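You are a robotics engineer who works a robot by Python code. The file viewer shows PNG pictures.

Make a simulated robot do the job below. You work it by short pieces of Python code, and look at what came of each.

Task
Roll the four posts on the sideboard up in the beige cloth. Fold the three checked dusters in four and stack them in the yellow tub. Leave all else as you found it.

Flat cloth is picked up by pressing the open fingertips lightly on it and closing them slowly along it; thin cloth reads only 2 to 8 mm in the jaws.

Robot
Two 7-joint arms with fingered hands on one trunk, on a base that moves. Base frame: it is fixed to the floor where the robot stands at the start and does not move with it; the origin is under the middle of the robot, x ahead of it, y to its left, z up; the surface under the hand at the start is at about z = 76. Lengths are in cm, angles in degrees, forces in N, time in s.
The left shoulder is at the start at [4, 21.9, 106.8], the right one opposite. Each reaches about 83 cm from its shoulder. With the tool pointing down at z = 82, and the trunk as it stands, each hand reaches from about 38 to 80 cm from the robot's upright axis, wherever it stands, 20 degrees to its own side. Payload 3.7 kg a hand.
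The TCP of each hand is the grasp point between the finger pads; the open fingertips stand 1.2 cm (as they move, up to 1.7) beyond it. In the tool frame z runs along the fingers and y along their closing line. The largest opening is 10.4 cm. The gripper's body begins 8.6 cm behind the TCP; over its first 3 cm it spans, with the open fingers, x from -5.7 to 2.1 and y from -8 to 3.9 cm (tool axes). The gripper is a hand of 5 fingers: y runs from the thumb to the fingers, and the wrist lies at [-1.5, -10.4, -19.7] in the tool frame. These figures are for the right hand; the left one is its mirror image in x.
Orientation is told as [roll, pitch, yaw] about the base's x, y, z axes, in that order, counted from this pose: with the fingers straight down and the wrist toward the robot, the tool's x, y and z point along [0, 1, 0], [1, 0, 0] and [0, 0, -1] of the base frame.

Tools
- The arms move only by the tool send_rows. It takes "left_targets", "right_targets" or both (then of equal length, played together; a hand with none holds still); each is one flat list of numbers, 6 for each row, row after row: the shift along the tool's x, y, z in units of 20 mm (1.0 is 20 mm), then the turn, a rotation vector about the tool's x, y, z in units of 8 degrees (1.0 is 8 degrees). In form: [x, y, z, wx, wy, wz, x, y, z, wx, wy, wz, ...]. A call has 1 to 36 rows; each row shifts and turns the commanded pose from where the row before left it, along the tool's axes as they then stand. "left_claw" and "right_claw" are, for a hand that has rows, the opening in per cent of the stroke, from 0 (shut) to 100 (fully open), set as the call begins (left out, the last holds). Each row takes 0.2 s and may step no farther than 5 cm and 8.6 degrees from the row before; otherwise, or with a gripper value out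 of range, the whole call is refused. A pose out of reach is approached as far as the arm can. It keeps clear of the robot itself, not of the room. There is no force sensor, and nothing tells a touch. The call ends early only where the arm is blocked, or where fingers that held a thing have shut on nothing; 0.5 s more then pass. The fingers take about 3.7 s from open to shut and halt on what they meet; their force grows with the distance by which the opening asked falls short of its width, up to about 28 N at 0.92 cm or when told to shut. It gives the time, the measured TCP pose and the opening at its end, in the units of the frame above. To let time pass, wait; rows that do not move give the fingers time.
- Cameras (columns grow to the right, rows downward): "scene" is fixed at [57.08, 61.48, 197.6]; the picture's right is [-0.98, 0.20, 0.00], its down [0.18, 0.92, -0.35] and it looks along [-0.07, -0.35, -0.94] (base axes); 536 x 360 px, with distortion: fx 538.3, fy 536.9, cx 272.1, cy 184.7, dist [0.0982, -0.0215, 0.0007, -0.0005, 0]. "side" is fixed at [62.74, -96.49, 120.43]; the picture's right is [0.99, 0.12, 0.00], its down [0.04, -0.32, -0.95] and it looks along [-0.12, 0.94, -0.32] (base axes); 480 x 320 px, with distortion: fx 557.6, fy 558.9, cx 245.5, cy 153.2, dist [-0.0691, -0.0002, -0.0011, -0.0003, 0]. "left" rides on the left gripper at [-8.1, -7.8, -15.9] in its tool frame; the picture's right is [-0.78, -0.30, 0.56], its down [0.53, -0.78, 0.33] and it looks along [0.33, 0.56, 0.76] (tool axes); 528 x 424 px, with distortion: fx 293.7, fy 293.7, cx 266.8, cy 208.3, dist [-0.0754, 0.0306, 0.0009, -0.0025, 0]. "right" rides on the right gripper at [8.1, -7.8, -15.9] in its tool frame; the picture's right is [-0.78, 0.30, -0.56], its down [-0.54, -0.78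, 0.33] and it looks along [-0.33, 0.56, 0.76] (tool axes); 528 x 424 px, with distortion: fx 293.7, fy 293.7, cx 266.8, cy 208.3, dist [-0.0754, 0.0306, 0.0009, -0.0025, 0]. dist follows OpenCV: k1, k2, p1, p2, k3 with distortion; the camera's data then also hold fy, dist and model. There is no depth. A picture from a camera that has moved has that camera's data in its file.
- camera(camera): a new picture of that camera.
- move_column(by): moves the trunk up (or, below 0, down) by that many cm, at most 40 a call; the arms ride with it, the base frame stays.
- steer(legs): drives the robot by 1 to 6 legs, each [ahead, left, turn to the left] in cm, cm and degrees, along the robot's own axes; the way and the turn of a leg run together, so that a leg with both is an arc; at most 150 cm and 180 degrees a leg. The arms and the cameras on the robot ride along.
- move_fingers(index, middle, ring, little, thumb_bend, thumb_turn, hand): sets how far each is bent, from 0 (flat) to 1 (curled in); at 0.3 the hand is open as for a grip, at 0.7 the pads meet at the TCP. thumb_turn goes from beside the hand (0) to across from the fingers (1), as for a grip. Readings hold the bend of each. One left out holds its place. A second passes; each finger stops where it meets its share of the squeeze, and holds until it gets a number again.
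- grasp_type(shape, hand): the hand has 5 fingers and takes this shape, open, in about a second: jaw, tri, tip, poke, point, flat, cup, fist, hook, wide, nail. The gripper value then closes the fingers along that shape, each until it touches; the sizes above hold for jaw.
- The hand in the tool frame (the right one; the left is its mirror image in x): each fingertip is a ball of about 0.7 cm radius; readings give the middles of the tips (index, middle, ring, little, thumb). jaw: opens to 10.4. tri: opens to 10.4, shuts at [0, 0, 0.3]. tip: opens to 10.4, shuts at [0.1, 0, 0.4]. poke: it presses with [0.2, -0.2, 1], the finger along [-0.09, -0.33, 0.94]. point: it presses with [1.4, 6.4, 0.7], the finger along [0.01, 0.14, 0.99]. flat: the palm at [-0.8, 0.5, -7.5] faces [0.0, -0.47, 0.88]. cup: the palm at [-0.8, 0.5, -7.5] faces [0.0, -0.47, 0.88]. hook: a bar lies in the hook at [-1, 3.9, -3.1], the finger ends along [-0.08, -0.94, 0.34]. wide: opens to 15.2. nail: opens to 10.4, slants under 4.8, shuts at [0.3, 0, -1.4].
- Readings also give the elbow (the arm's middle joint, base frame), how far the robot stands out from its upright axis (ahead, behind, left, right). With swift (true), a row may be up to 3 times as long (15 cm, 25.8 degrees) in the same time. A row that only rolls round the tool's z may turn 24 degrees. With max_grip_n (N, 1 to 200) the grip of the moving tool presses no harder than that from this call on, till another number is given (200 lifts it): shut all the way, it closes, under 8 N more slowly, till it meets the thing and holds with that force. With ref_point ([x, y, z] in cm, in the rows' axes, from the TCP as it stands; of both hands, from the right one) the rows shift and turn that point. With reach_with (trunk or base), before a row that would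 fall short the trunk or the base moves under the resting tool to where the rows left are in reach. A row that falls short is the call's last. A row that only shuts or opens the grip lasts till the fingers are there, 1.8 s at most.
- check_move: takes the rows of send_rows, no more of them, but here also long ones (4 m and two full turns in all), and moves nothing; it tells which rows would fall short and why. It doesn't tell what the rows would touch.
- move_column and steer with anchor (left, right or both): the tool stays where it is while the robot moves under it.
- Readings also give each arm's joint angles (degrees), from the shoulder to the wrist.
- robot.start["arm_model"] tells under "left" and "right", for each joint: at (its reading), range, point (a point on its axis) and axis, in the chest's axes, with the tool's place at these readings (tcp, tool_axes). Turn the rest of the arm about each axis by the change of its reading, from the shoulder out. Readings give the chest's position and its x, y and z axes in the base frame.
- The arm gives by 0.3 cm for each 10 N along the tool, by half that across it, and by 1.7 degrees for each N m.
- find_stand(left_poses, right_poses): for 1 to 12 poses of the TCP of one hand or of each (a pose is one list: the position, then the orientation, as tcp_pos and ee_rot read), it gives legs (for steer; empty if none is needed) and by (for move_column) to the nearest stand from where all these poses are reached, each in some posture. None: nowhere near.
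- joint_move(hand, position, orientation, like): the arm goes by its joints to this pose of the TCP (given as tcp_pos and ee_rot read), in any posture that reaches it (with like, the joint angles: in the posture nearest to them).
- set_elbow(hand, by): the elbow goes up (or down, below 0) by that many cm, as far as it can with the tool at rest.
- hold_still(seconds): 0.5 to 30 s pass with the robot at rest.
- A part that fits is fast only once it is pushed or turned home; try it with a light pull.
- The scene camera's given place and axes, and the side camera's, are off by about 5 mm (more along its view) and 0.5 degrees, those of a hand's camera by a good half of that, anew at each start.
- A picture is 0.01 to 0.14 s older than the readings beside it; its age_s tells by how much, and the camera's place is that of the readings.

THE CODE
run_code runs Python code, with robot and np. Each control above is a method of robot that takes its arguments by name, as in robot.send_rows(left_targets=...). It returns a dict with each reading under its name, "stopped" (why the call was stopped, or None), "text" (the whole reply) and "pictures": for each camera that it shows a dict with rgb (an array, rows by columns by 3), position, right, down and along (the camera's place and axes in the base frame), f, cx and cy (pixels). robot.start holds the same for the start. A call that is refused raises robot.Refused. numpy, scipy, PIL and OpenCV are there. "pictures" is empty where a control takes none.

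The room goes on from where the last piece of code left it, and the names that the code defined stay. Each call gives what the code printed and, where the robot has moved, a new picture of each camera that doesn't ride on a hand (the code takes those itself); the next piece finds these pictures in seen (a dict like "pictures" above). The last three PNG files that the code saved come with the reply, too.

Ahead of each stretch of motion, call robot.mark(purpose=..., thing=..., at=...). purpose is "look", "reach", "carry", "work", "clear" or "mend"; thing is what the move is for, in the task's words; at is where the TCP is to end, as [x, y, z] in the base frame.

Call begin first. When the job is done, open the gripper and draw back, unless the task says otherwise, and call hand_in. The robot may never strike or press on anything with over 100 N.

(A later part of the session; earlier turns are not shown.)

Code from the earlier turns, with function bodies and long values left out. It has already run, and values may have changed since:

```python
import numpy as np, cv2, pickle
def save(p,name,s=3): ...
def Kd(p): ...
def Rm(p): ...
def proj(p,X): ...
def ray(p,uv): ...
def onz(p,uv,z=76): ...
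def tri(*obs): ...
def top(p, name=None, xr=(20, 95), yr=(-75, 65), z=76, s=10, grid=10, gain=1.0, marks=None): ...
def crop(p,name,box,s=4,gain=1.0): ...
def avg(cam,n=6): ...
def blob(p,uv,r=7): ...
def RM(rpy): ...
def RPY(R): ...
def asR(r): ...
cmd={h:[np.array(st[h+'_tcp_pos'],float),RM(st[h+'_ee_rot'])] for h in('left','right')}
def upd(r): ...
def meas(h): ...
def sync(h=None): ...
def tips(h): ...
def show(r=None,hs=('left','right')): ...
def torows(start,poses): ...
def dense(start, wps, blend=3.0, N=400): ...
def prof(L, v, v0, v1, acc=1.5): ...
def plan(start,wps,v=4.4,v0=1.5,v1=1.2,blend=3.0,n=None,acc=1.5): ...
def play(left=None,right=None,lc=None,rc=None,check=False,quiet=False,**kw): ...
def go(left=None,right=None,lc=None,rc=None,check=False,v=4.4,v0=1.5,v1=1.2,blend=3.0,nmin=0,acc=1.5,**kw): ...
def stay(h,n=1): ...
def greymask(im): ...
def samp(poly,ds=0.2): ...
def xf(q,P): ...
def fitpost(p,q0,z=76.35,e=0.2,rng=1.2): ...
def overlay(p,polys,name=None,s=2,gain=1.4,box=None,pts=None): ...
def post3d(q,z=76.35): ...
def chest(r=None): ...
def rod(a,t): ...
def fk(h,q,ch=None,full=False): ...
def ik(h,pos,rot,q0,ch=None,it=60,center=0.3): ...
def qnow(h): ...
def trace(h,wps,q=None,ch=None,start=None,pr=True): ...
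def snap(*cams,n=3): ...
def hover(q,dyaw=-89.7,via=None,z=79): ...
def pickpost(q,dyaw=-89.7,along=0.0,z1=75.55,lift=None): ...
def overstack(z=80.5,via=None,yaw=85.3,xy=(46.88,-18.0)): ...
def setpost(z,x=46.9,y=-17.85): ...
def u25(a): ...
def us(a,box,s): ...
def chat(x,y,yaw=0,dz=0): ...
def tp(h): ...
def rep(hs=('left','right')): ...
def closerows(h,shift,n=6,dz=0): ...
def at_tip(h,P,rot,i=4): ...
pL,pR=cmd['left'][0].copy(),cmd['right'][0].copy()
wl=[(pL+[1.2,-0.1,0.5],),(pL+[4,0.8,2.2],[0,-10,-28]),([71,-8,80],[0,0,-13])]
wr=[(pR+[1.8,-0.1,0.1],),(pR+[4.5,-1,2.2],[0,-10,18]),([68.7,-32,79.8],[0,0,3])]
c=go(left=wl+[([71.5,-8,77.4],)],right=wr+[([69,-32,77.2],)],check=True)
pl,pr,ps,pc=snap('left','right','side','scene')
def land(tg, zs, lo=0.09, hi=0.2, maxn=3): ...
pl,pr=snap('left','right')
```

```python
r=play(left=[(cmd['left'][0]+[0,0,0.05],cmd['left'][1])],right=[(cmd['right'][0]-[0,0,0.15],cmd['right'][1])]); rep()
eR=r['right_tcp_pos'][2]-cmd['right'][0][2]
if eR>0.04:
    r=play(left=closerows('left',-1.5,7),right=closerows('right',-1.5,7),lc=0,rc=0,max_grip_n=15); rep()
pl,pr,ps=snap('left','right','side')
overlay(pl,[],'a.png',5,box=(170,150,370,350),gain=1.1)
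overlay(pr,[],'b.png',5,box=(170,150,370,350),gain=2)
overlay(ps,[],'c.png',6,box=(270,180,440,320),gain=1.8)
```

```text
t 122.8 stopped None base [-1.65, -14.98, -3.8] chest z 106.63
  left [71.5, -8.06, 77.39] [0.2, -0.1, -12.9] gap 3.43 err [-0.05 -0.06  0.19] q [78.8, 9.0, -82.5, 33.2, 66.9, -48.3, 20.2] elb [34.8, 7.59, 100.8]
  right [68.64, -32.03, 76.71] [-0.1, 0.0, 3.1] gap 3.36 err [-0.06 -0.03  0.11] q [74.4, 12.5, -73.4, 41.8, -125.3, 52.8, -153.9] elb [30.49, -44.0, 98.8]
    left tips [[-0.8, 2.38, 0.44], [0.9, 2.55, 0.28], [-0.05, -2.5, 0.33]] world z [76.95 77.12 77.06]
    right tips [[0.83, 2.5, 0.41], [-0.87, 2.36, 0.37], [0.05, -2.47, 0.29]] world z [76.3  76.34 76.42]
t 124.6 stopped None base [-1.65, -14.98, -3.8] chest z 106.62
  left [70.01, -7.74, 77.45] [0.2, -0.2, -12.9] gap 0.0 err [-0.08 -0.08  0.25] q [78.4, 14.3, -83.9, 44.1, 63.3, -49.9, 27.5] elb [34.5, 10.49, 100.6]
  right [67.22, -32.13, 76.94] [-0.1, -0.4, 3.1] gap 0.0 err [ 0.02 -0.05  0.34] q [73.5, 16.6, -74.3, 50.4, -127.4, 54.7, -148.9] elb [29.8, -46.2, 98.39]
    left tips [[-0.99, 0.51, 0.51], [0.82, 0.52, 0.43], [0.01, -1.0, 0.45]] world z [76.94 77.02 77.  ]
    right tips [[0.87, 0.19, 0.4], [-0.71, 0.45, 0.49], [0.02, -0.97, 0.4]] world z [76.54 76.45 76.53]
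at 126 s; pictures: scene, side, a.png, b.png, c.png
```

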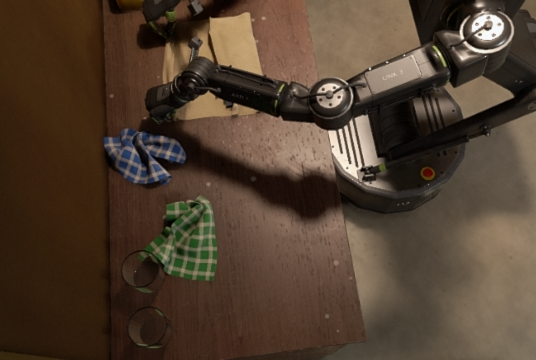

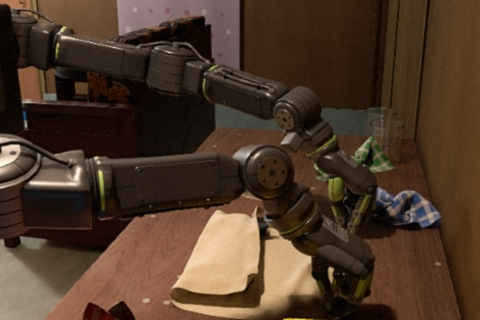

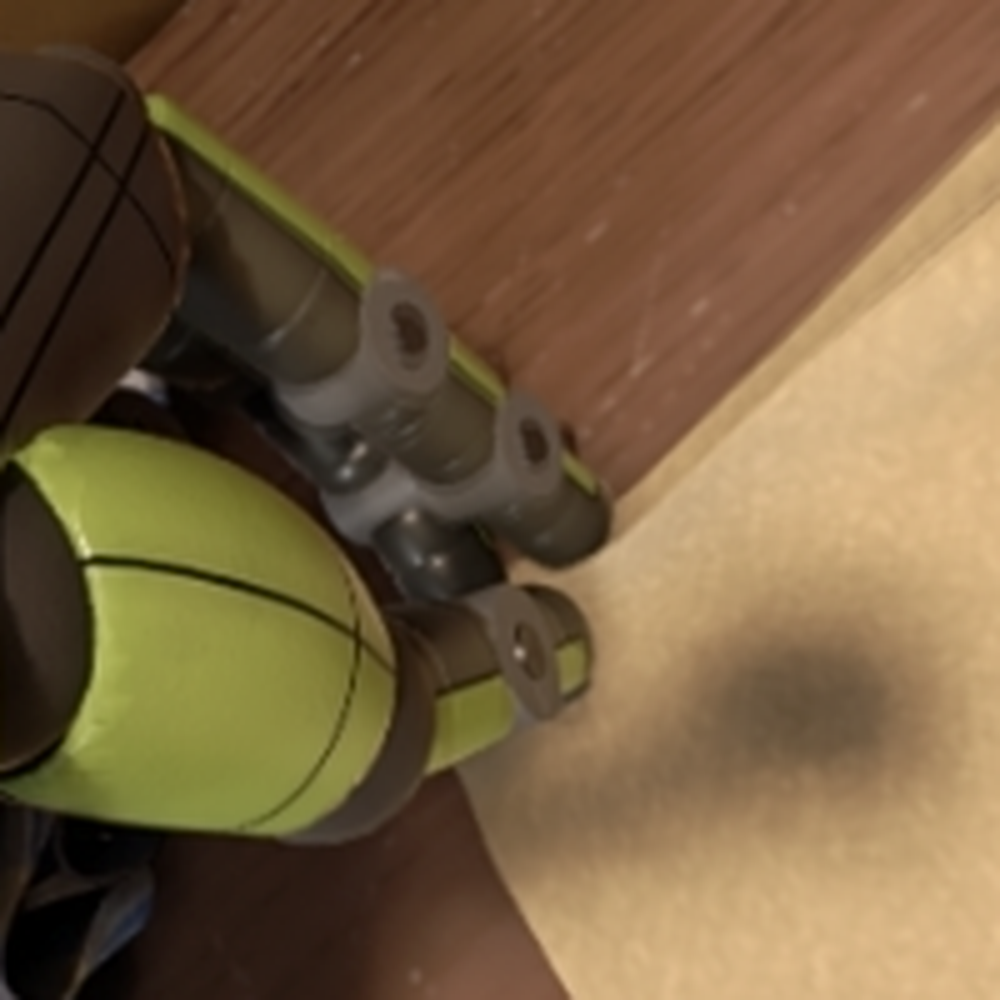

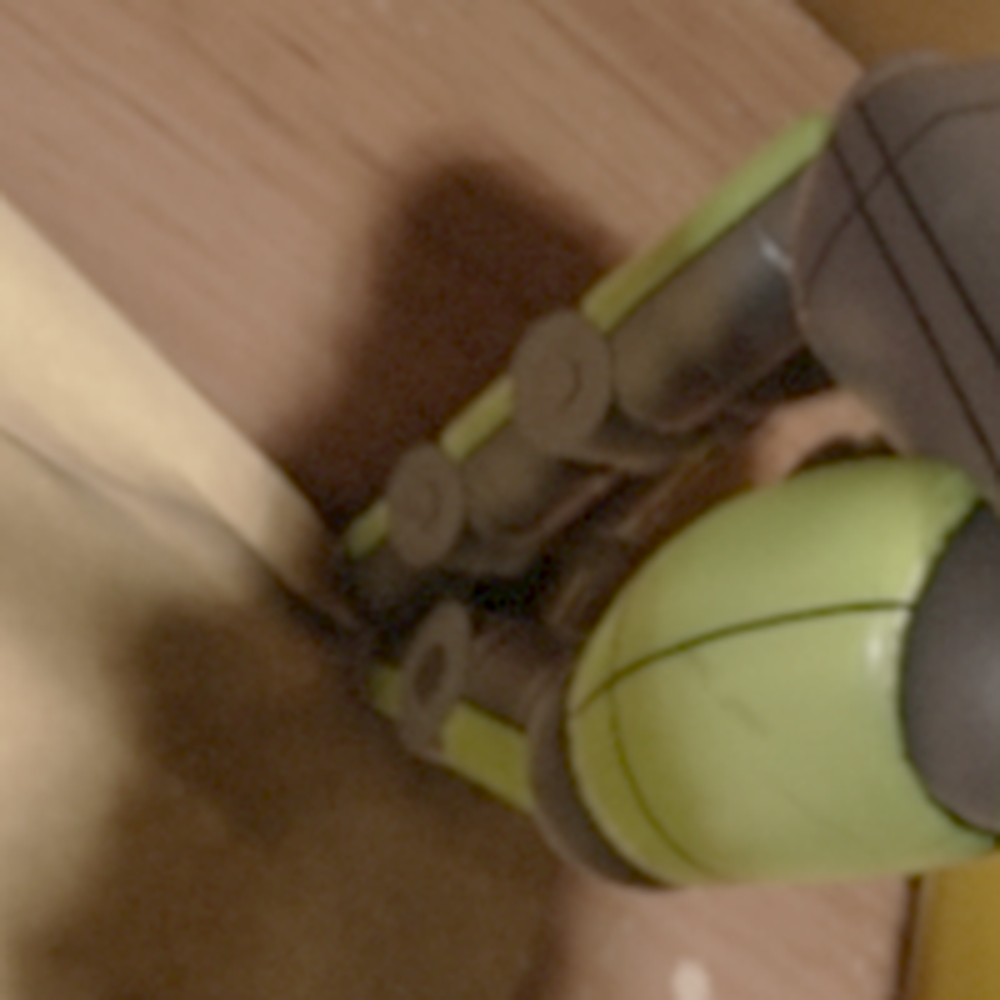

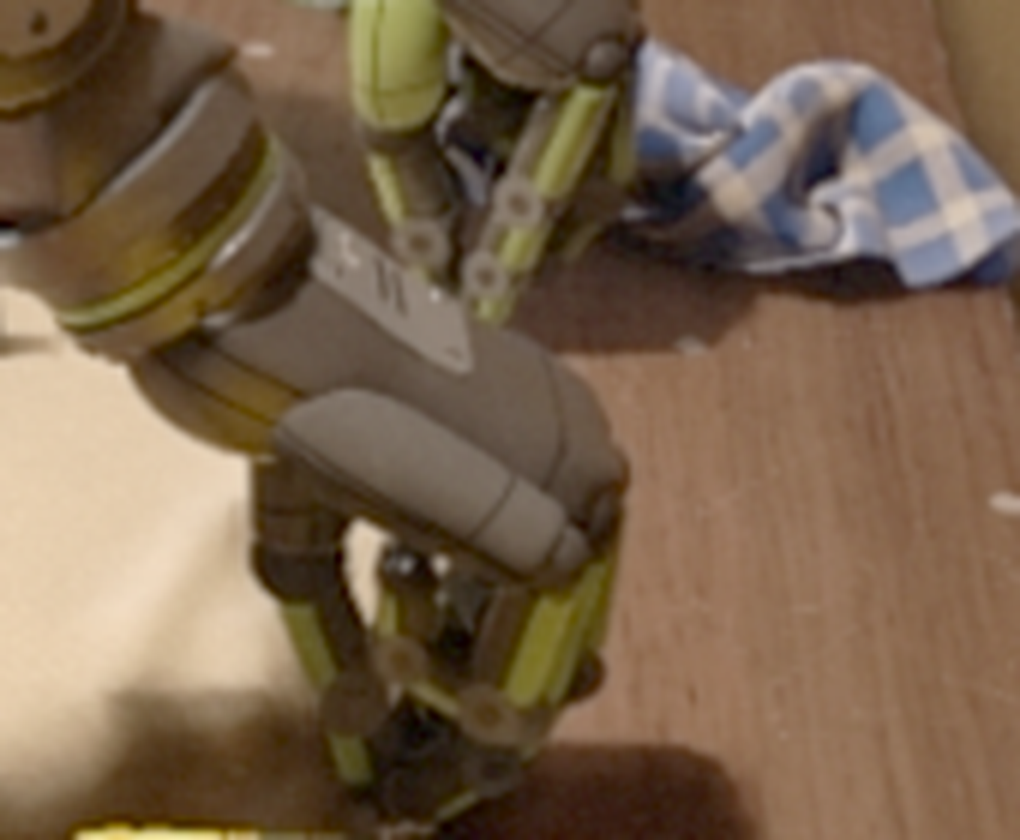

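```python
robot.mark(purpose='work',thing='beige cloth',at=[45,-6,80.5])
pL,pR=cmd['left'][0].copy(),cmd['right'][0].copy()
r=go(left=[(pL+[-1.0,0.1,4],[0,-4,-13])],right=[(pR+[-1.0,0.1,4.4],[0,-4,3])],v=1.2,v0=0.5,v1=0.9,acc=0.5); rep()
pl,pr,ps=snap('left','right','side')
overlay(pl,[],'a.png',3,box=(150,80,528,424),gain=1.1)
overlay(pr,[],'b.png',3,box=(0,80,380,424),gain=1.7)
overlay(ps,[],'c.png',6,box=(230,150,440,320),gain=1.8)
```

```text
t 127.3 stopped None base [-1.65, -14.98, -3.8] chest z 106.63
  left [68.99, -7.64, 81.22] [0.0, -4.0, -12.8] gap 0.0 err [-0.1  -0.08  0.02] q [81.7, 21.0, -86.2, 58.2, 59.5, -51.4, 37.2] elb [34.19, 14.2, 102.42]
  right [66.16, -32.08, 80.95] [0.0, -3.9, 3.0] gap 0.0 err [-0.04 -0.1  -0.05] q [74.1, 22.0, -72.1, 63.2, -132.0, 59.2, -142.7] elb [28.92, -49.11, 98.99]
    left tips [[-0.99, 0.12, 0.35], [1.19, -0.08, 0.19], [-0.06, -0.66, 0.37]] world z [80.88 81.02 80.8 ]
    right tips [[1.04, -0.13, 0.28], [-0.76, -0.02, 0.42], [0.23, -0.83, 0.38]] world z [80.66 80.53 80.51]
at 127 s; pictures: scene, side, a.png, b.png, c.png
```

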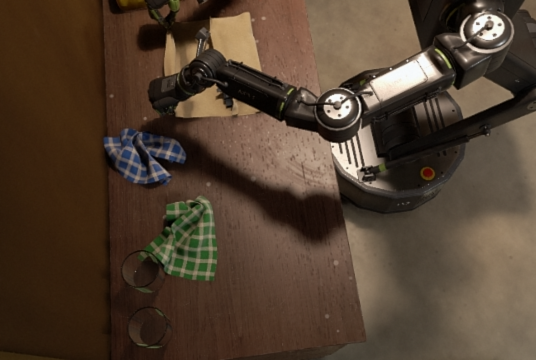

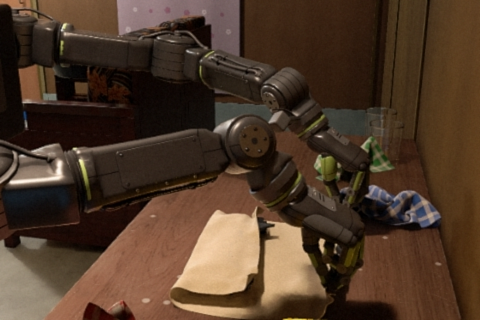

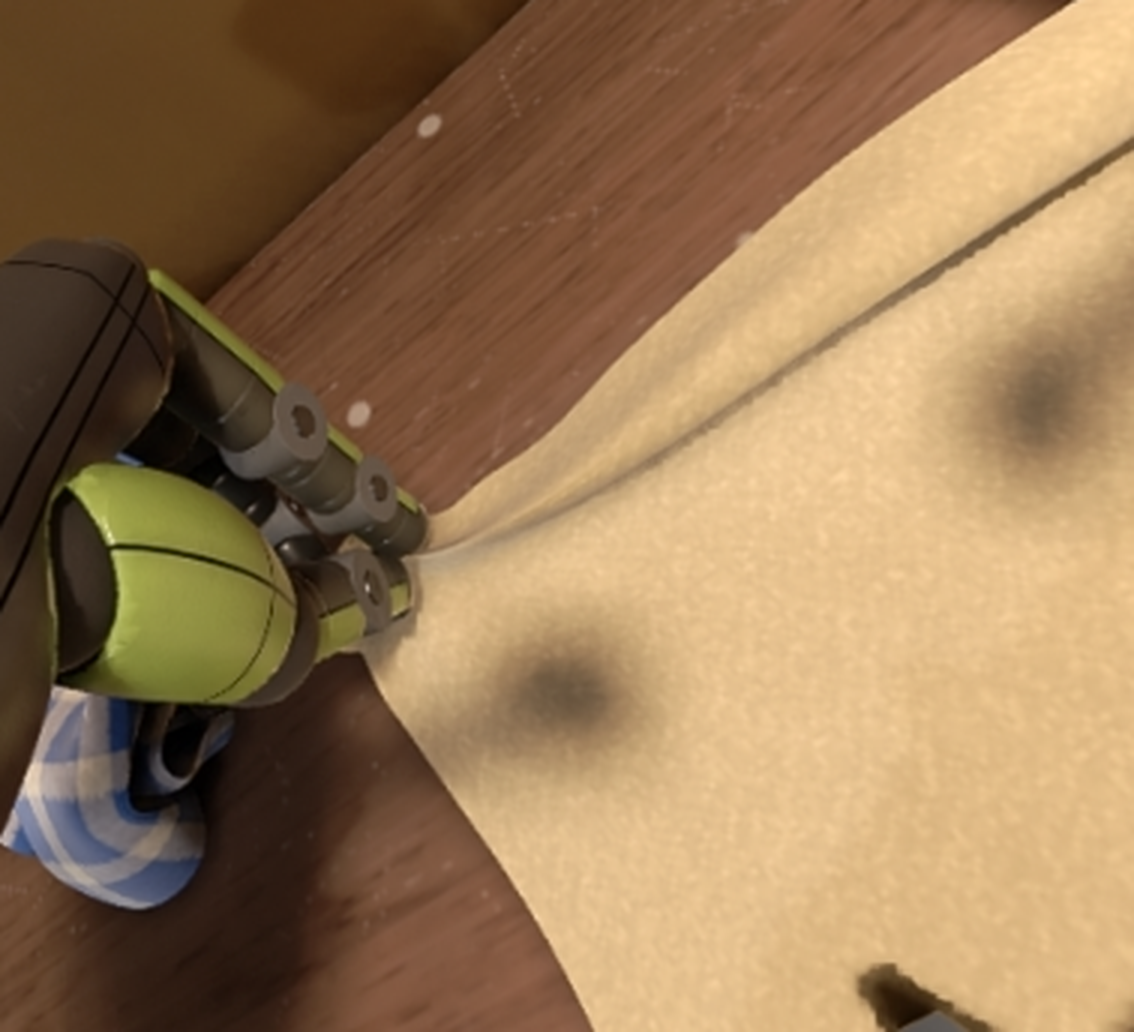

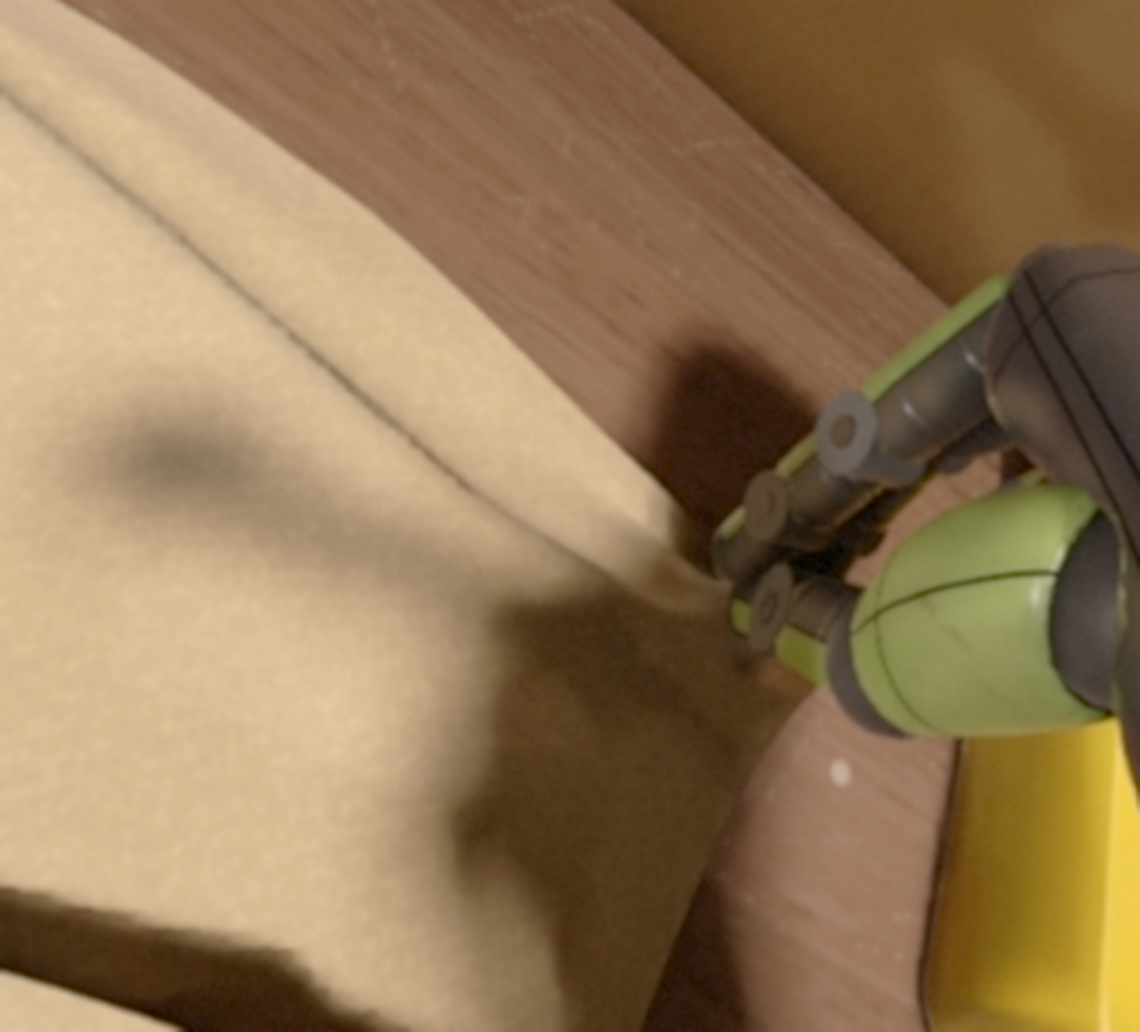

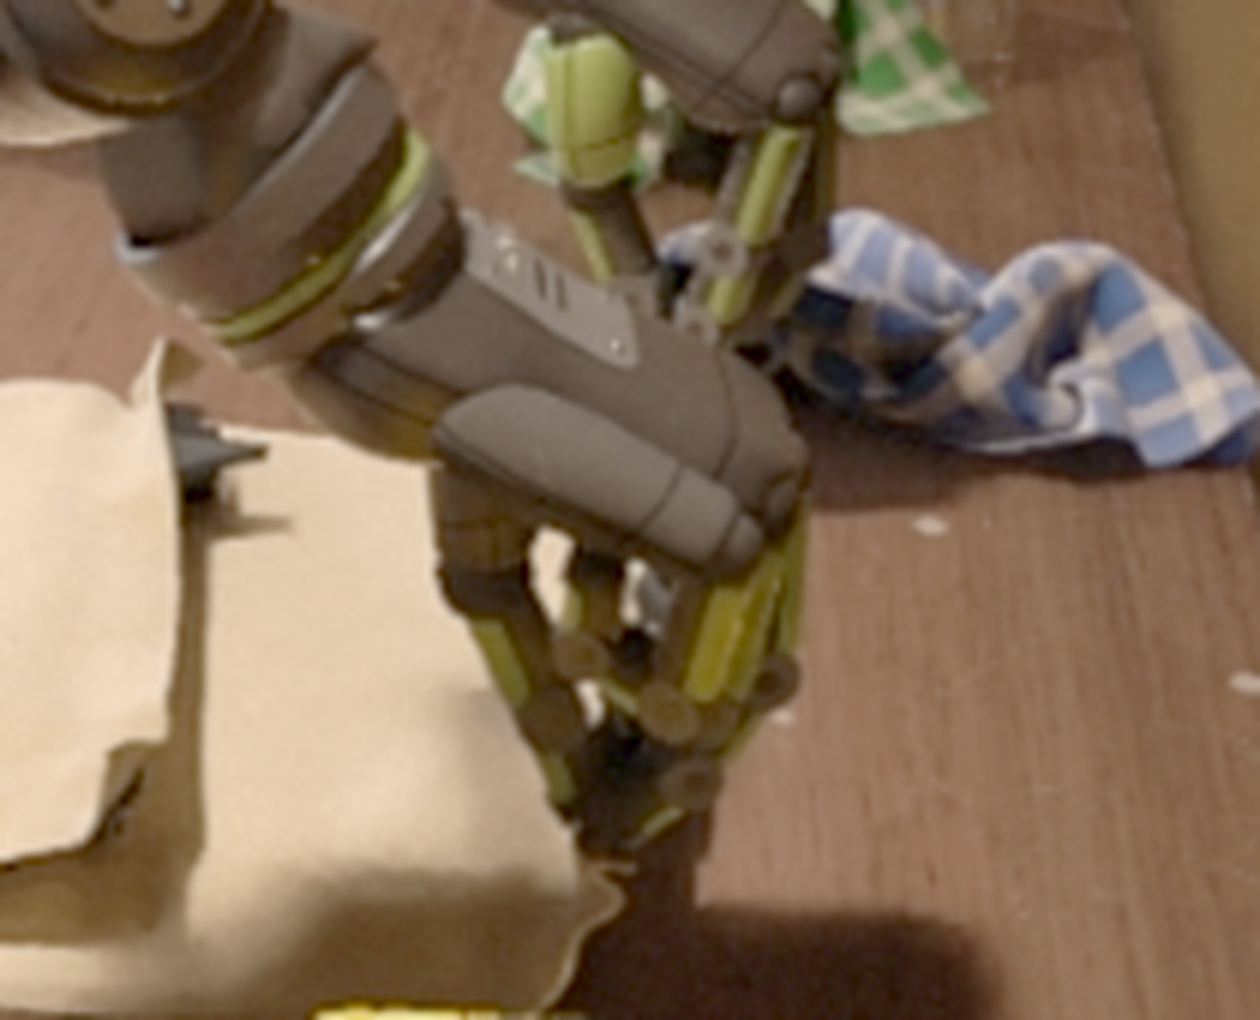

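```python
wl=[([66,-7.4,86],[0,-5,-14]),([61,-7.1,89.6],[0,-6,-16]),([55.5,-6.8,90.5],[0,-6,-18]),([50,-6.4,88.2],[0,-5,-20]),([46.8,-6.2,84.3],[0,-3,-20]),([45.7,-6.1,81.2],[0,0,-20])]
wr=[([63.6,-31.7,85.4],[0,-5,4]),([59,-31.2,88.7],[0,-6,6]),([54,-30.7,89.6],[0,-6,8]),([48.8,-30.1,87.5],[0,-5,10]),([45.7,-29.8,83.8],[0,-3,10]),([44.6,-29.7,80.8],[0,0,10])]
c=go(left=wl,right=wr,check=True,v=2.2)
if 'every row' in c['text']:
    r=go(left=wl,right=wr,v=2.2,v0=0.9,v1=0.6,blend=2,acc=0.5); rep()
pl,pr,ps=snap('left','right','side')
overlay(pl,[],'a.png',2.3,gain=1.1)
overlay(pr,[],'b.png',2.3,gain=1.3)
overlay(ps,[],'c.png',5,box=(70,150,330,320),gain=1.8)
```

```text
every row is in reach
left fingertips at the last pose, as now bent (base frame): [[45.5, -7.3, 80.8], [46.0, -5.1, 81.0], [46.1, -3.8, 87.7], [46.4, -2.6, 88.3], [45.0, -6.1, 80.8]]
right fingertips at the last pose, as now bent (base frame): [[44.3, -28.8, 80.5], [44.7, -30.4, 80.4], [44.6, -32.3, 87.4], [44.6, -33.5, 87.8], [43.8, -29.7, 80.5]]
t 132.2 stopped None base [-1.66, -14.98, -3.8] chest z 106.57
  left [45.62, -6.21, 81.23] [-0.1, -0.1, -20.0] gap 0.0 err [-0.08 -0.11  0.03] q [79.7, 46.9, -89.2, 120.2, 47.5, -69.0, 64.3] elb [27.79, 26.89, 102.5]
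  right [44.51, -29.72, 80.75] [0.0, 0.0, 10.0] gap 0.0 err [-0.09 -0.02 -0.05] q [66.3, 44.1, -73.9, 118.9, -136.7, 77.3, -120.9] elb [21.37, -59.21, 97.41]
    left tips [[-0.99, 0.12, 0.35], [1.19, -0.08, 0.19], [-0.06, -0.66, 0.37]] world z [80.88 81.04 80.86]
    right tips [[0.9, 0.43, 0.41], [-1.04, 0.12, 0.3], [0.08, -0.37, 0.05]] world z [80.34 80.45 80.7 ]
at 132 s; pictures: scene, side, a.png, b.png, c.png
```

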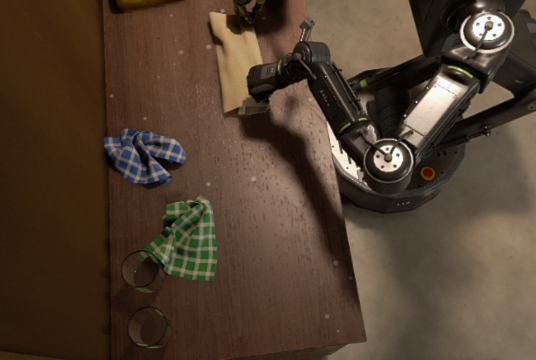

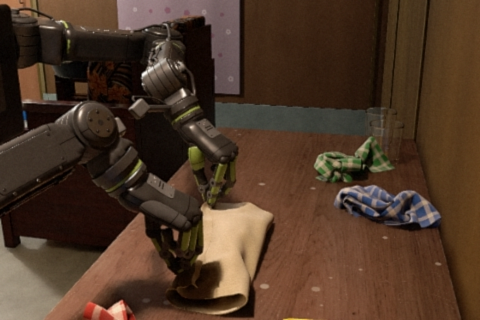

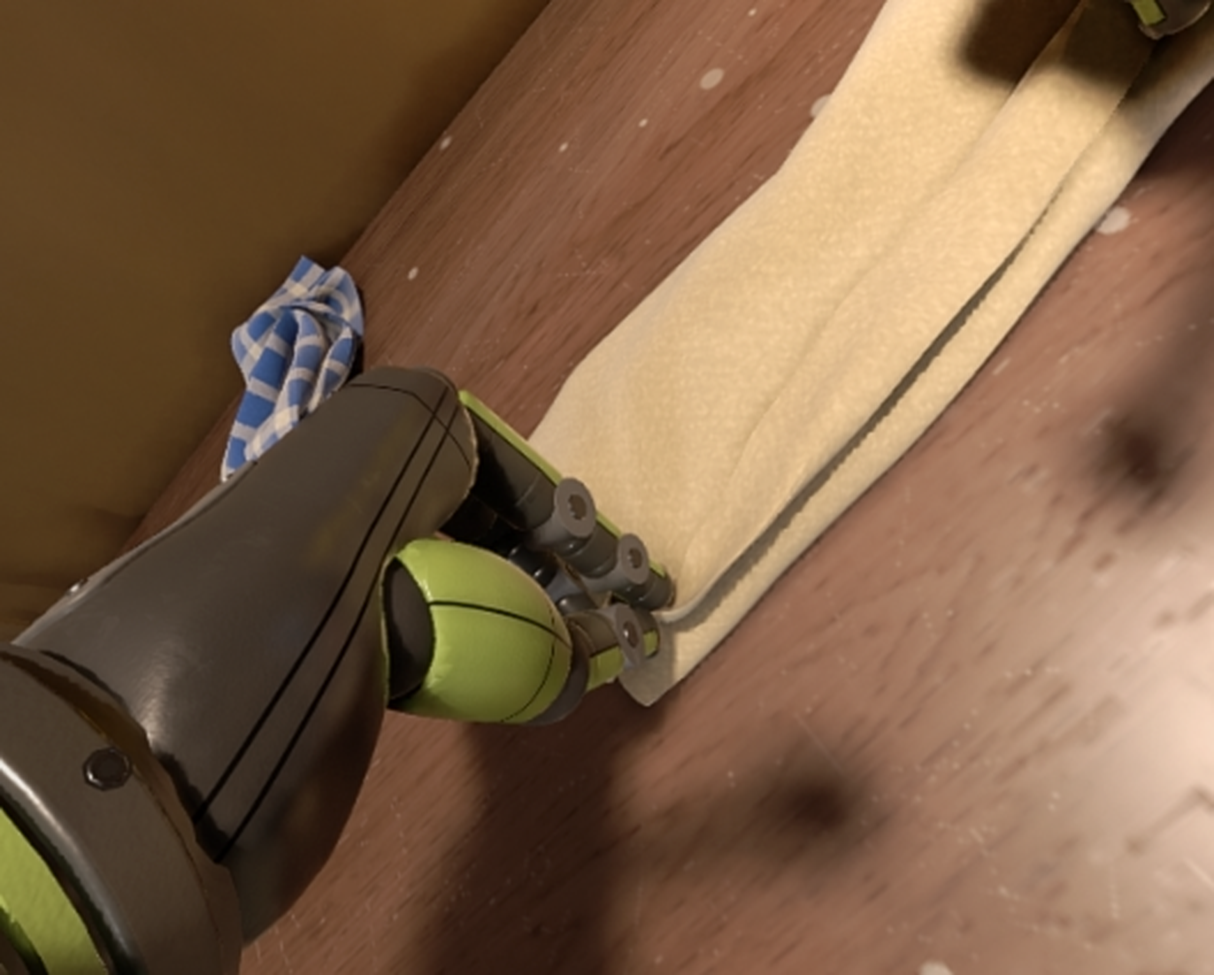

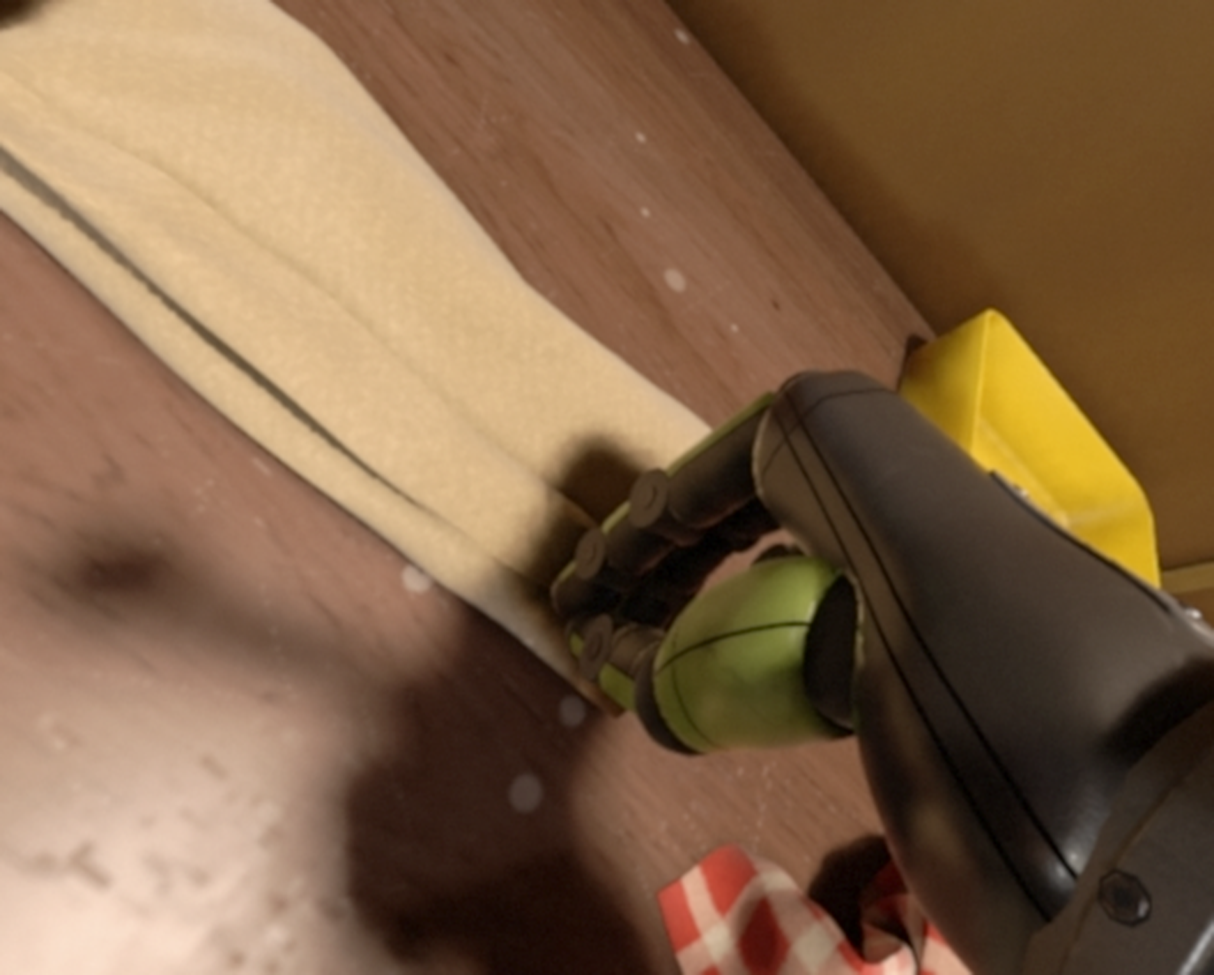

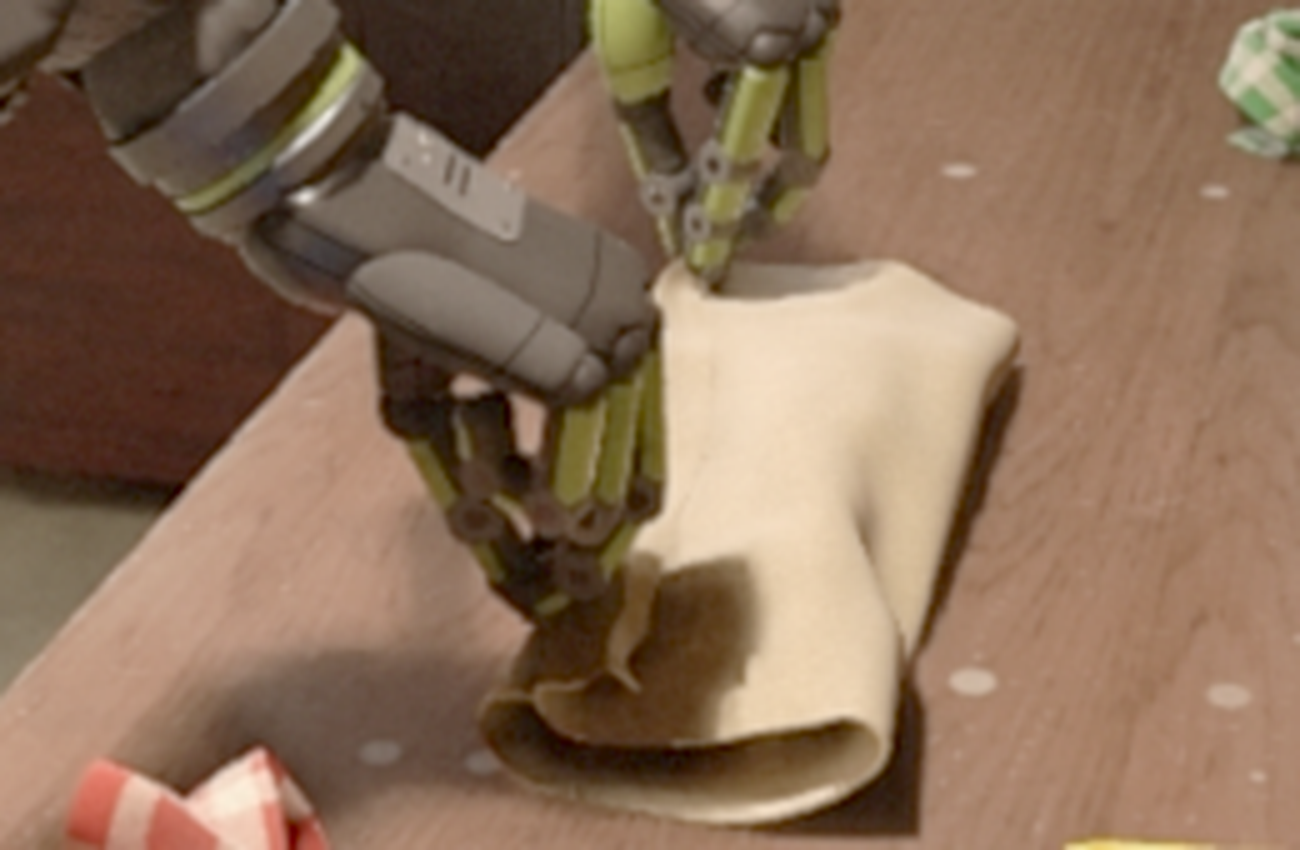

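```python
top(pl,'a.png',xr=(38,62),yr=(-36,2),s=30,z=79.7,grid=2,gain=0.8)
top(pr,'b.png',xr=(38,62),yr=(-38,0),s=30,z=79.5,grid=2,gain=0.9)
pc=snap('scene'); top(pc,'c.png',xr=(35,65),yr=(-40,5),s=25,z=79.5,grid=5,gain=1.2)
```

```text
at 132 s; pictures: a.png, b.png, c.png
```

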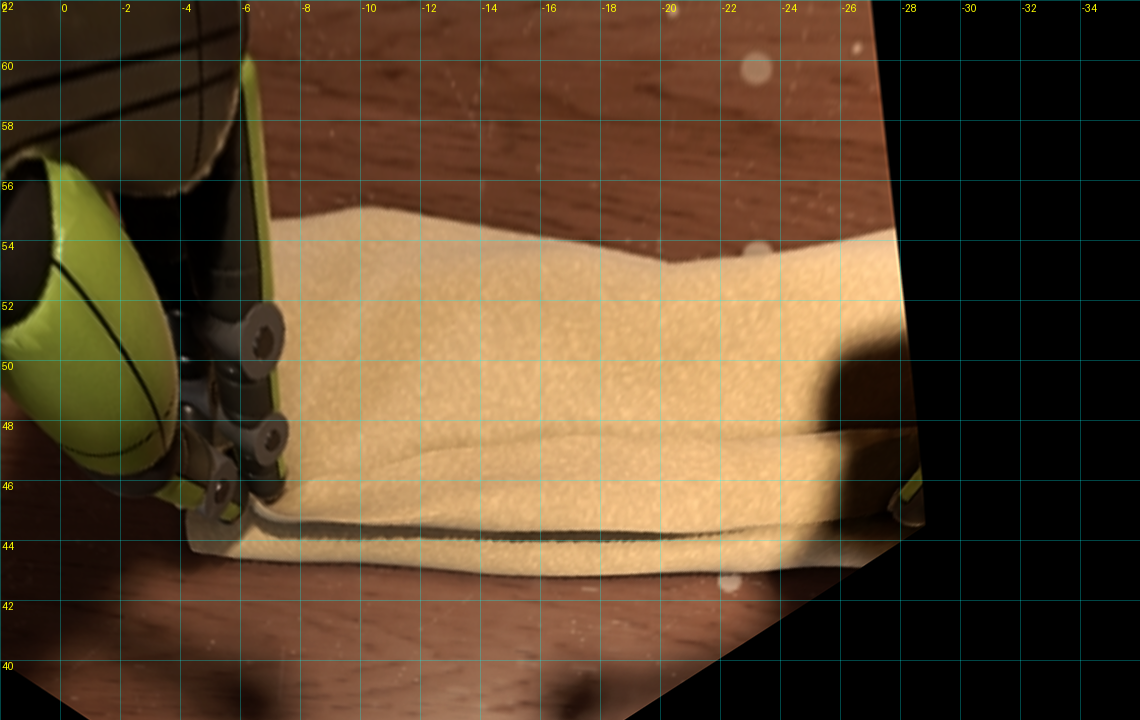

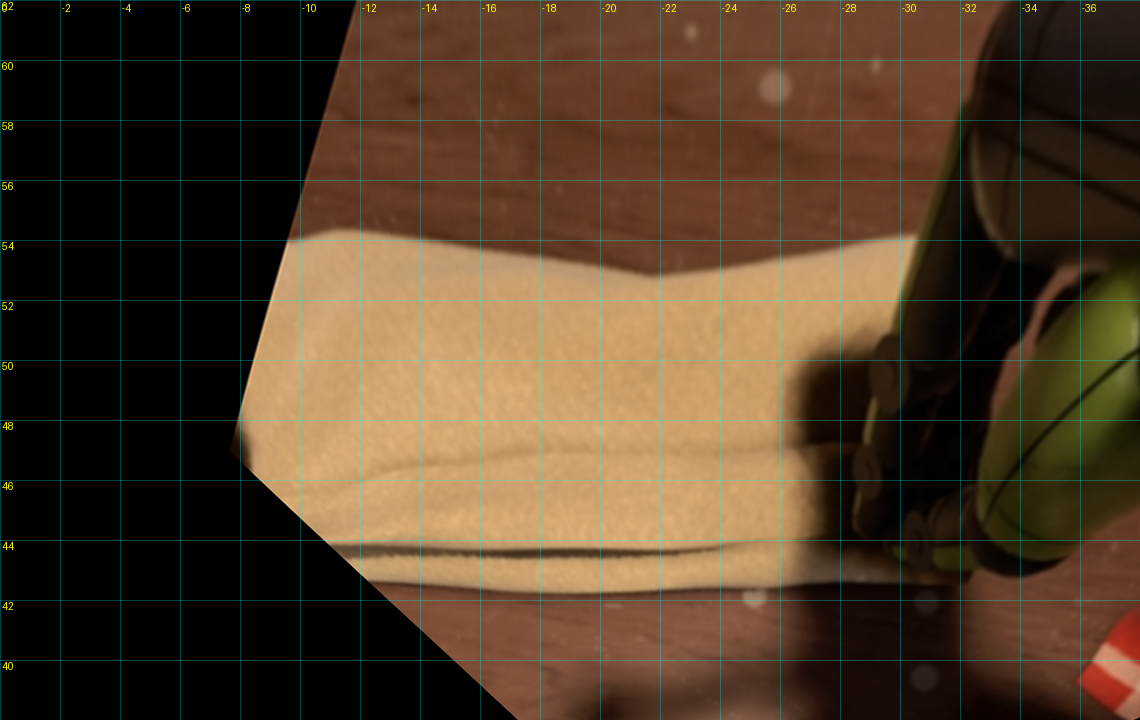

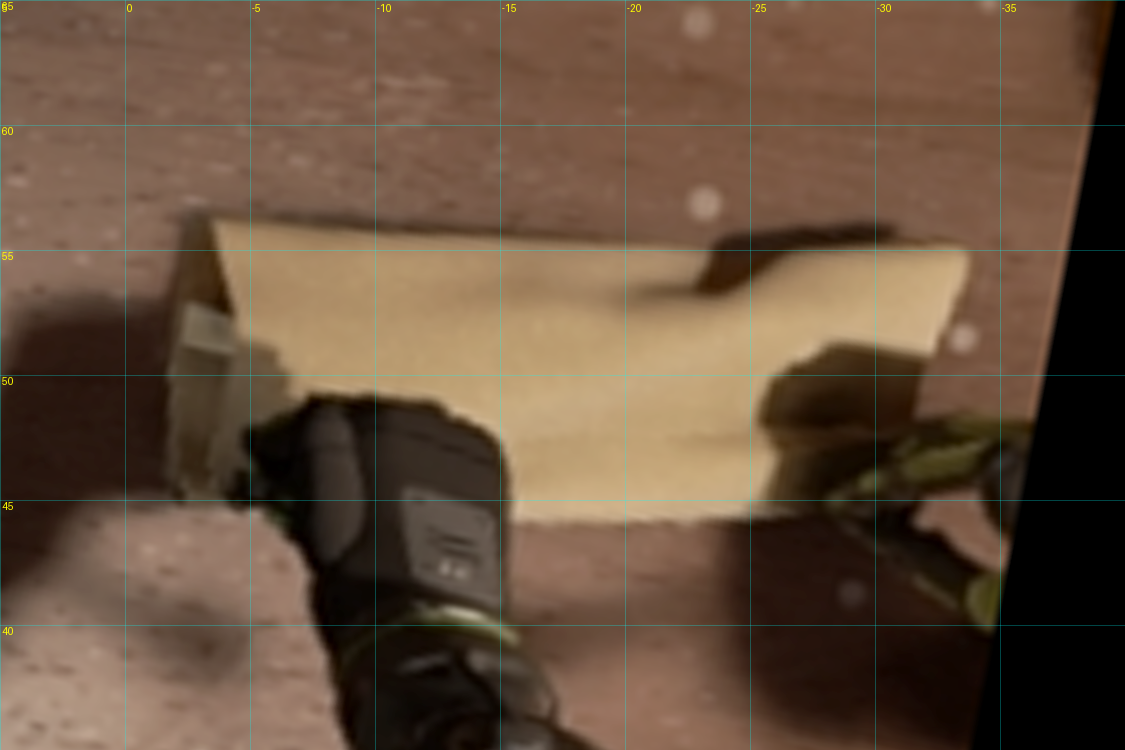

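```python
robot.mark(purpose='work',thing='beige cloth',at=[40,-8.5,79])
oL=[0,8,-24]; oR=[0,8,14]
pL,pR=cmd['left'][0].copy(),cmd['right'][0].copy()
tf=np.array([0,3.05,0.4])
def atf(P,o): R=RM(o); return (np.array(P,float)-R@tf,R)
wl=[(pL+[0,0,0.5],),(pL+[0.3,-0.8,1.9],[0,4,-22]),atf([48.6,-10.3,81.9],oL),atf([48.6,-10.3,80.4],oL)]
wr=[(pR+[0,0,0.8],),(pR+[0.5,0.6,2.0],[0,4,12]),atf([48.6,-27.6,81.7],oR),atf([48.6,-27.6,80.2],oR)]
r=go(left=wl,right=wr,v=1.0,v0=0.3,v1=0.4,blend=1.0,acc=0.2,lc=45,rc=45); rep()
pl,pr,ps=snap('left','right','side')
overlay(pl,[],'a.png',3,gain=0.9,box=(150,80,528,424))
overlay(pr,[],'b.png',3,gain=1.2,box=(0,80,380,424))
overlay(ps,[],'c.png',5,box=(70,150,330,320),gain=1.6)
```

```text
t 134.8 stopped None base [-1.65, -14.98, -3.8] chest z 106.59
  left [45.9, -9.25, 81.22] [0.2, 7.8, -23.8] gap 4.68 err [ 0.01 -0.16 -0.  ] q [82.9, 38.7, -89.6, 111.4, 58.9, -71.4, 57.3] elb [30.49, 23.21, 103.41]
  right [45.59, -28.41, 80.97] [-0.1, 7.8, 13.9] gap 4.73 err [-0.13 -0.09 -0.05] q [70.1, 38.7, -73.9, 109.9, -126.1, 79.5, -129.4] elb [23.91, -56.88, 98.29]
    left tips [[-0.82, 3.05, 0.46], [0.97, 3.05, 0.46], [0.06, -3.18, 0.34]] world z [80.35 80.35 81.31]
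    right tips [[0.9, 3.12, 0.42], [-0.83, 3.02, 0.38], [-0.03, -3.18, 0.33]] world z [80.13 80.19 81.07]
at 135 s; pictures: scene, side, a.png, b.png, c.png
```

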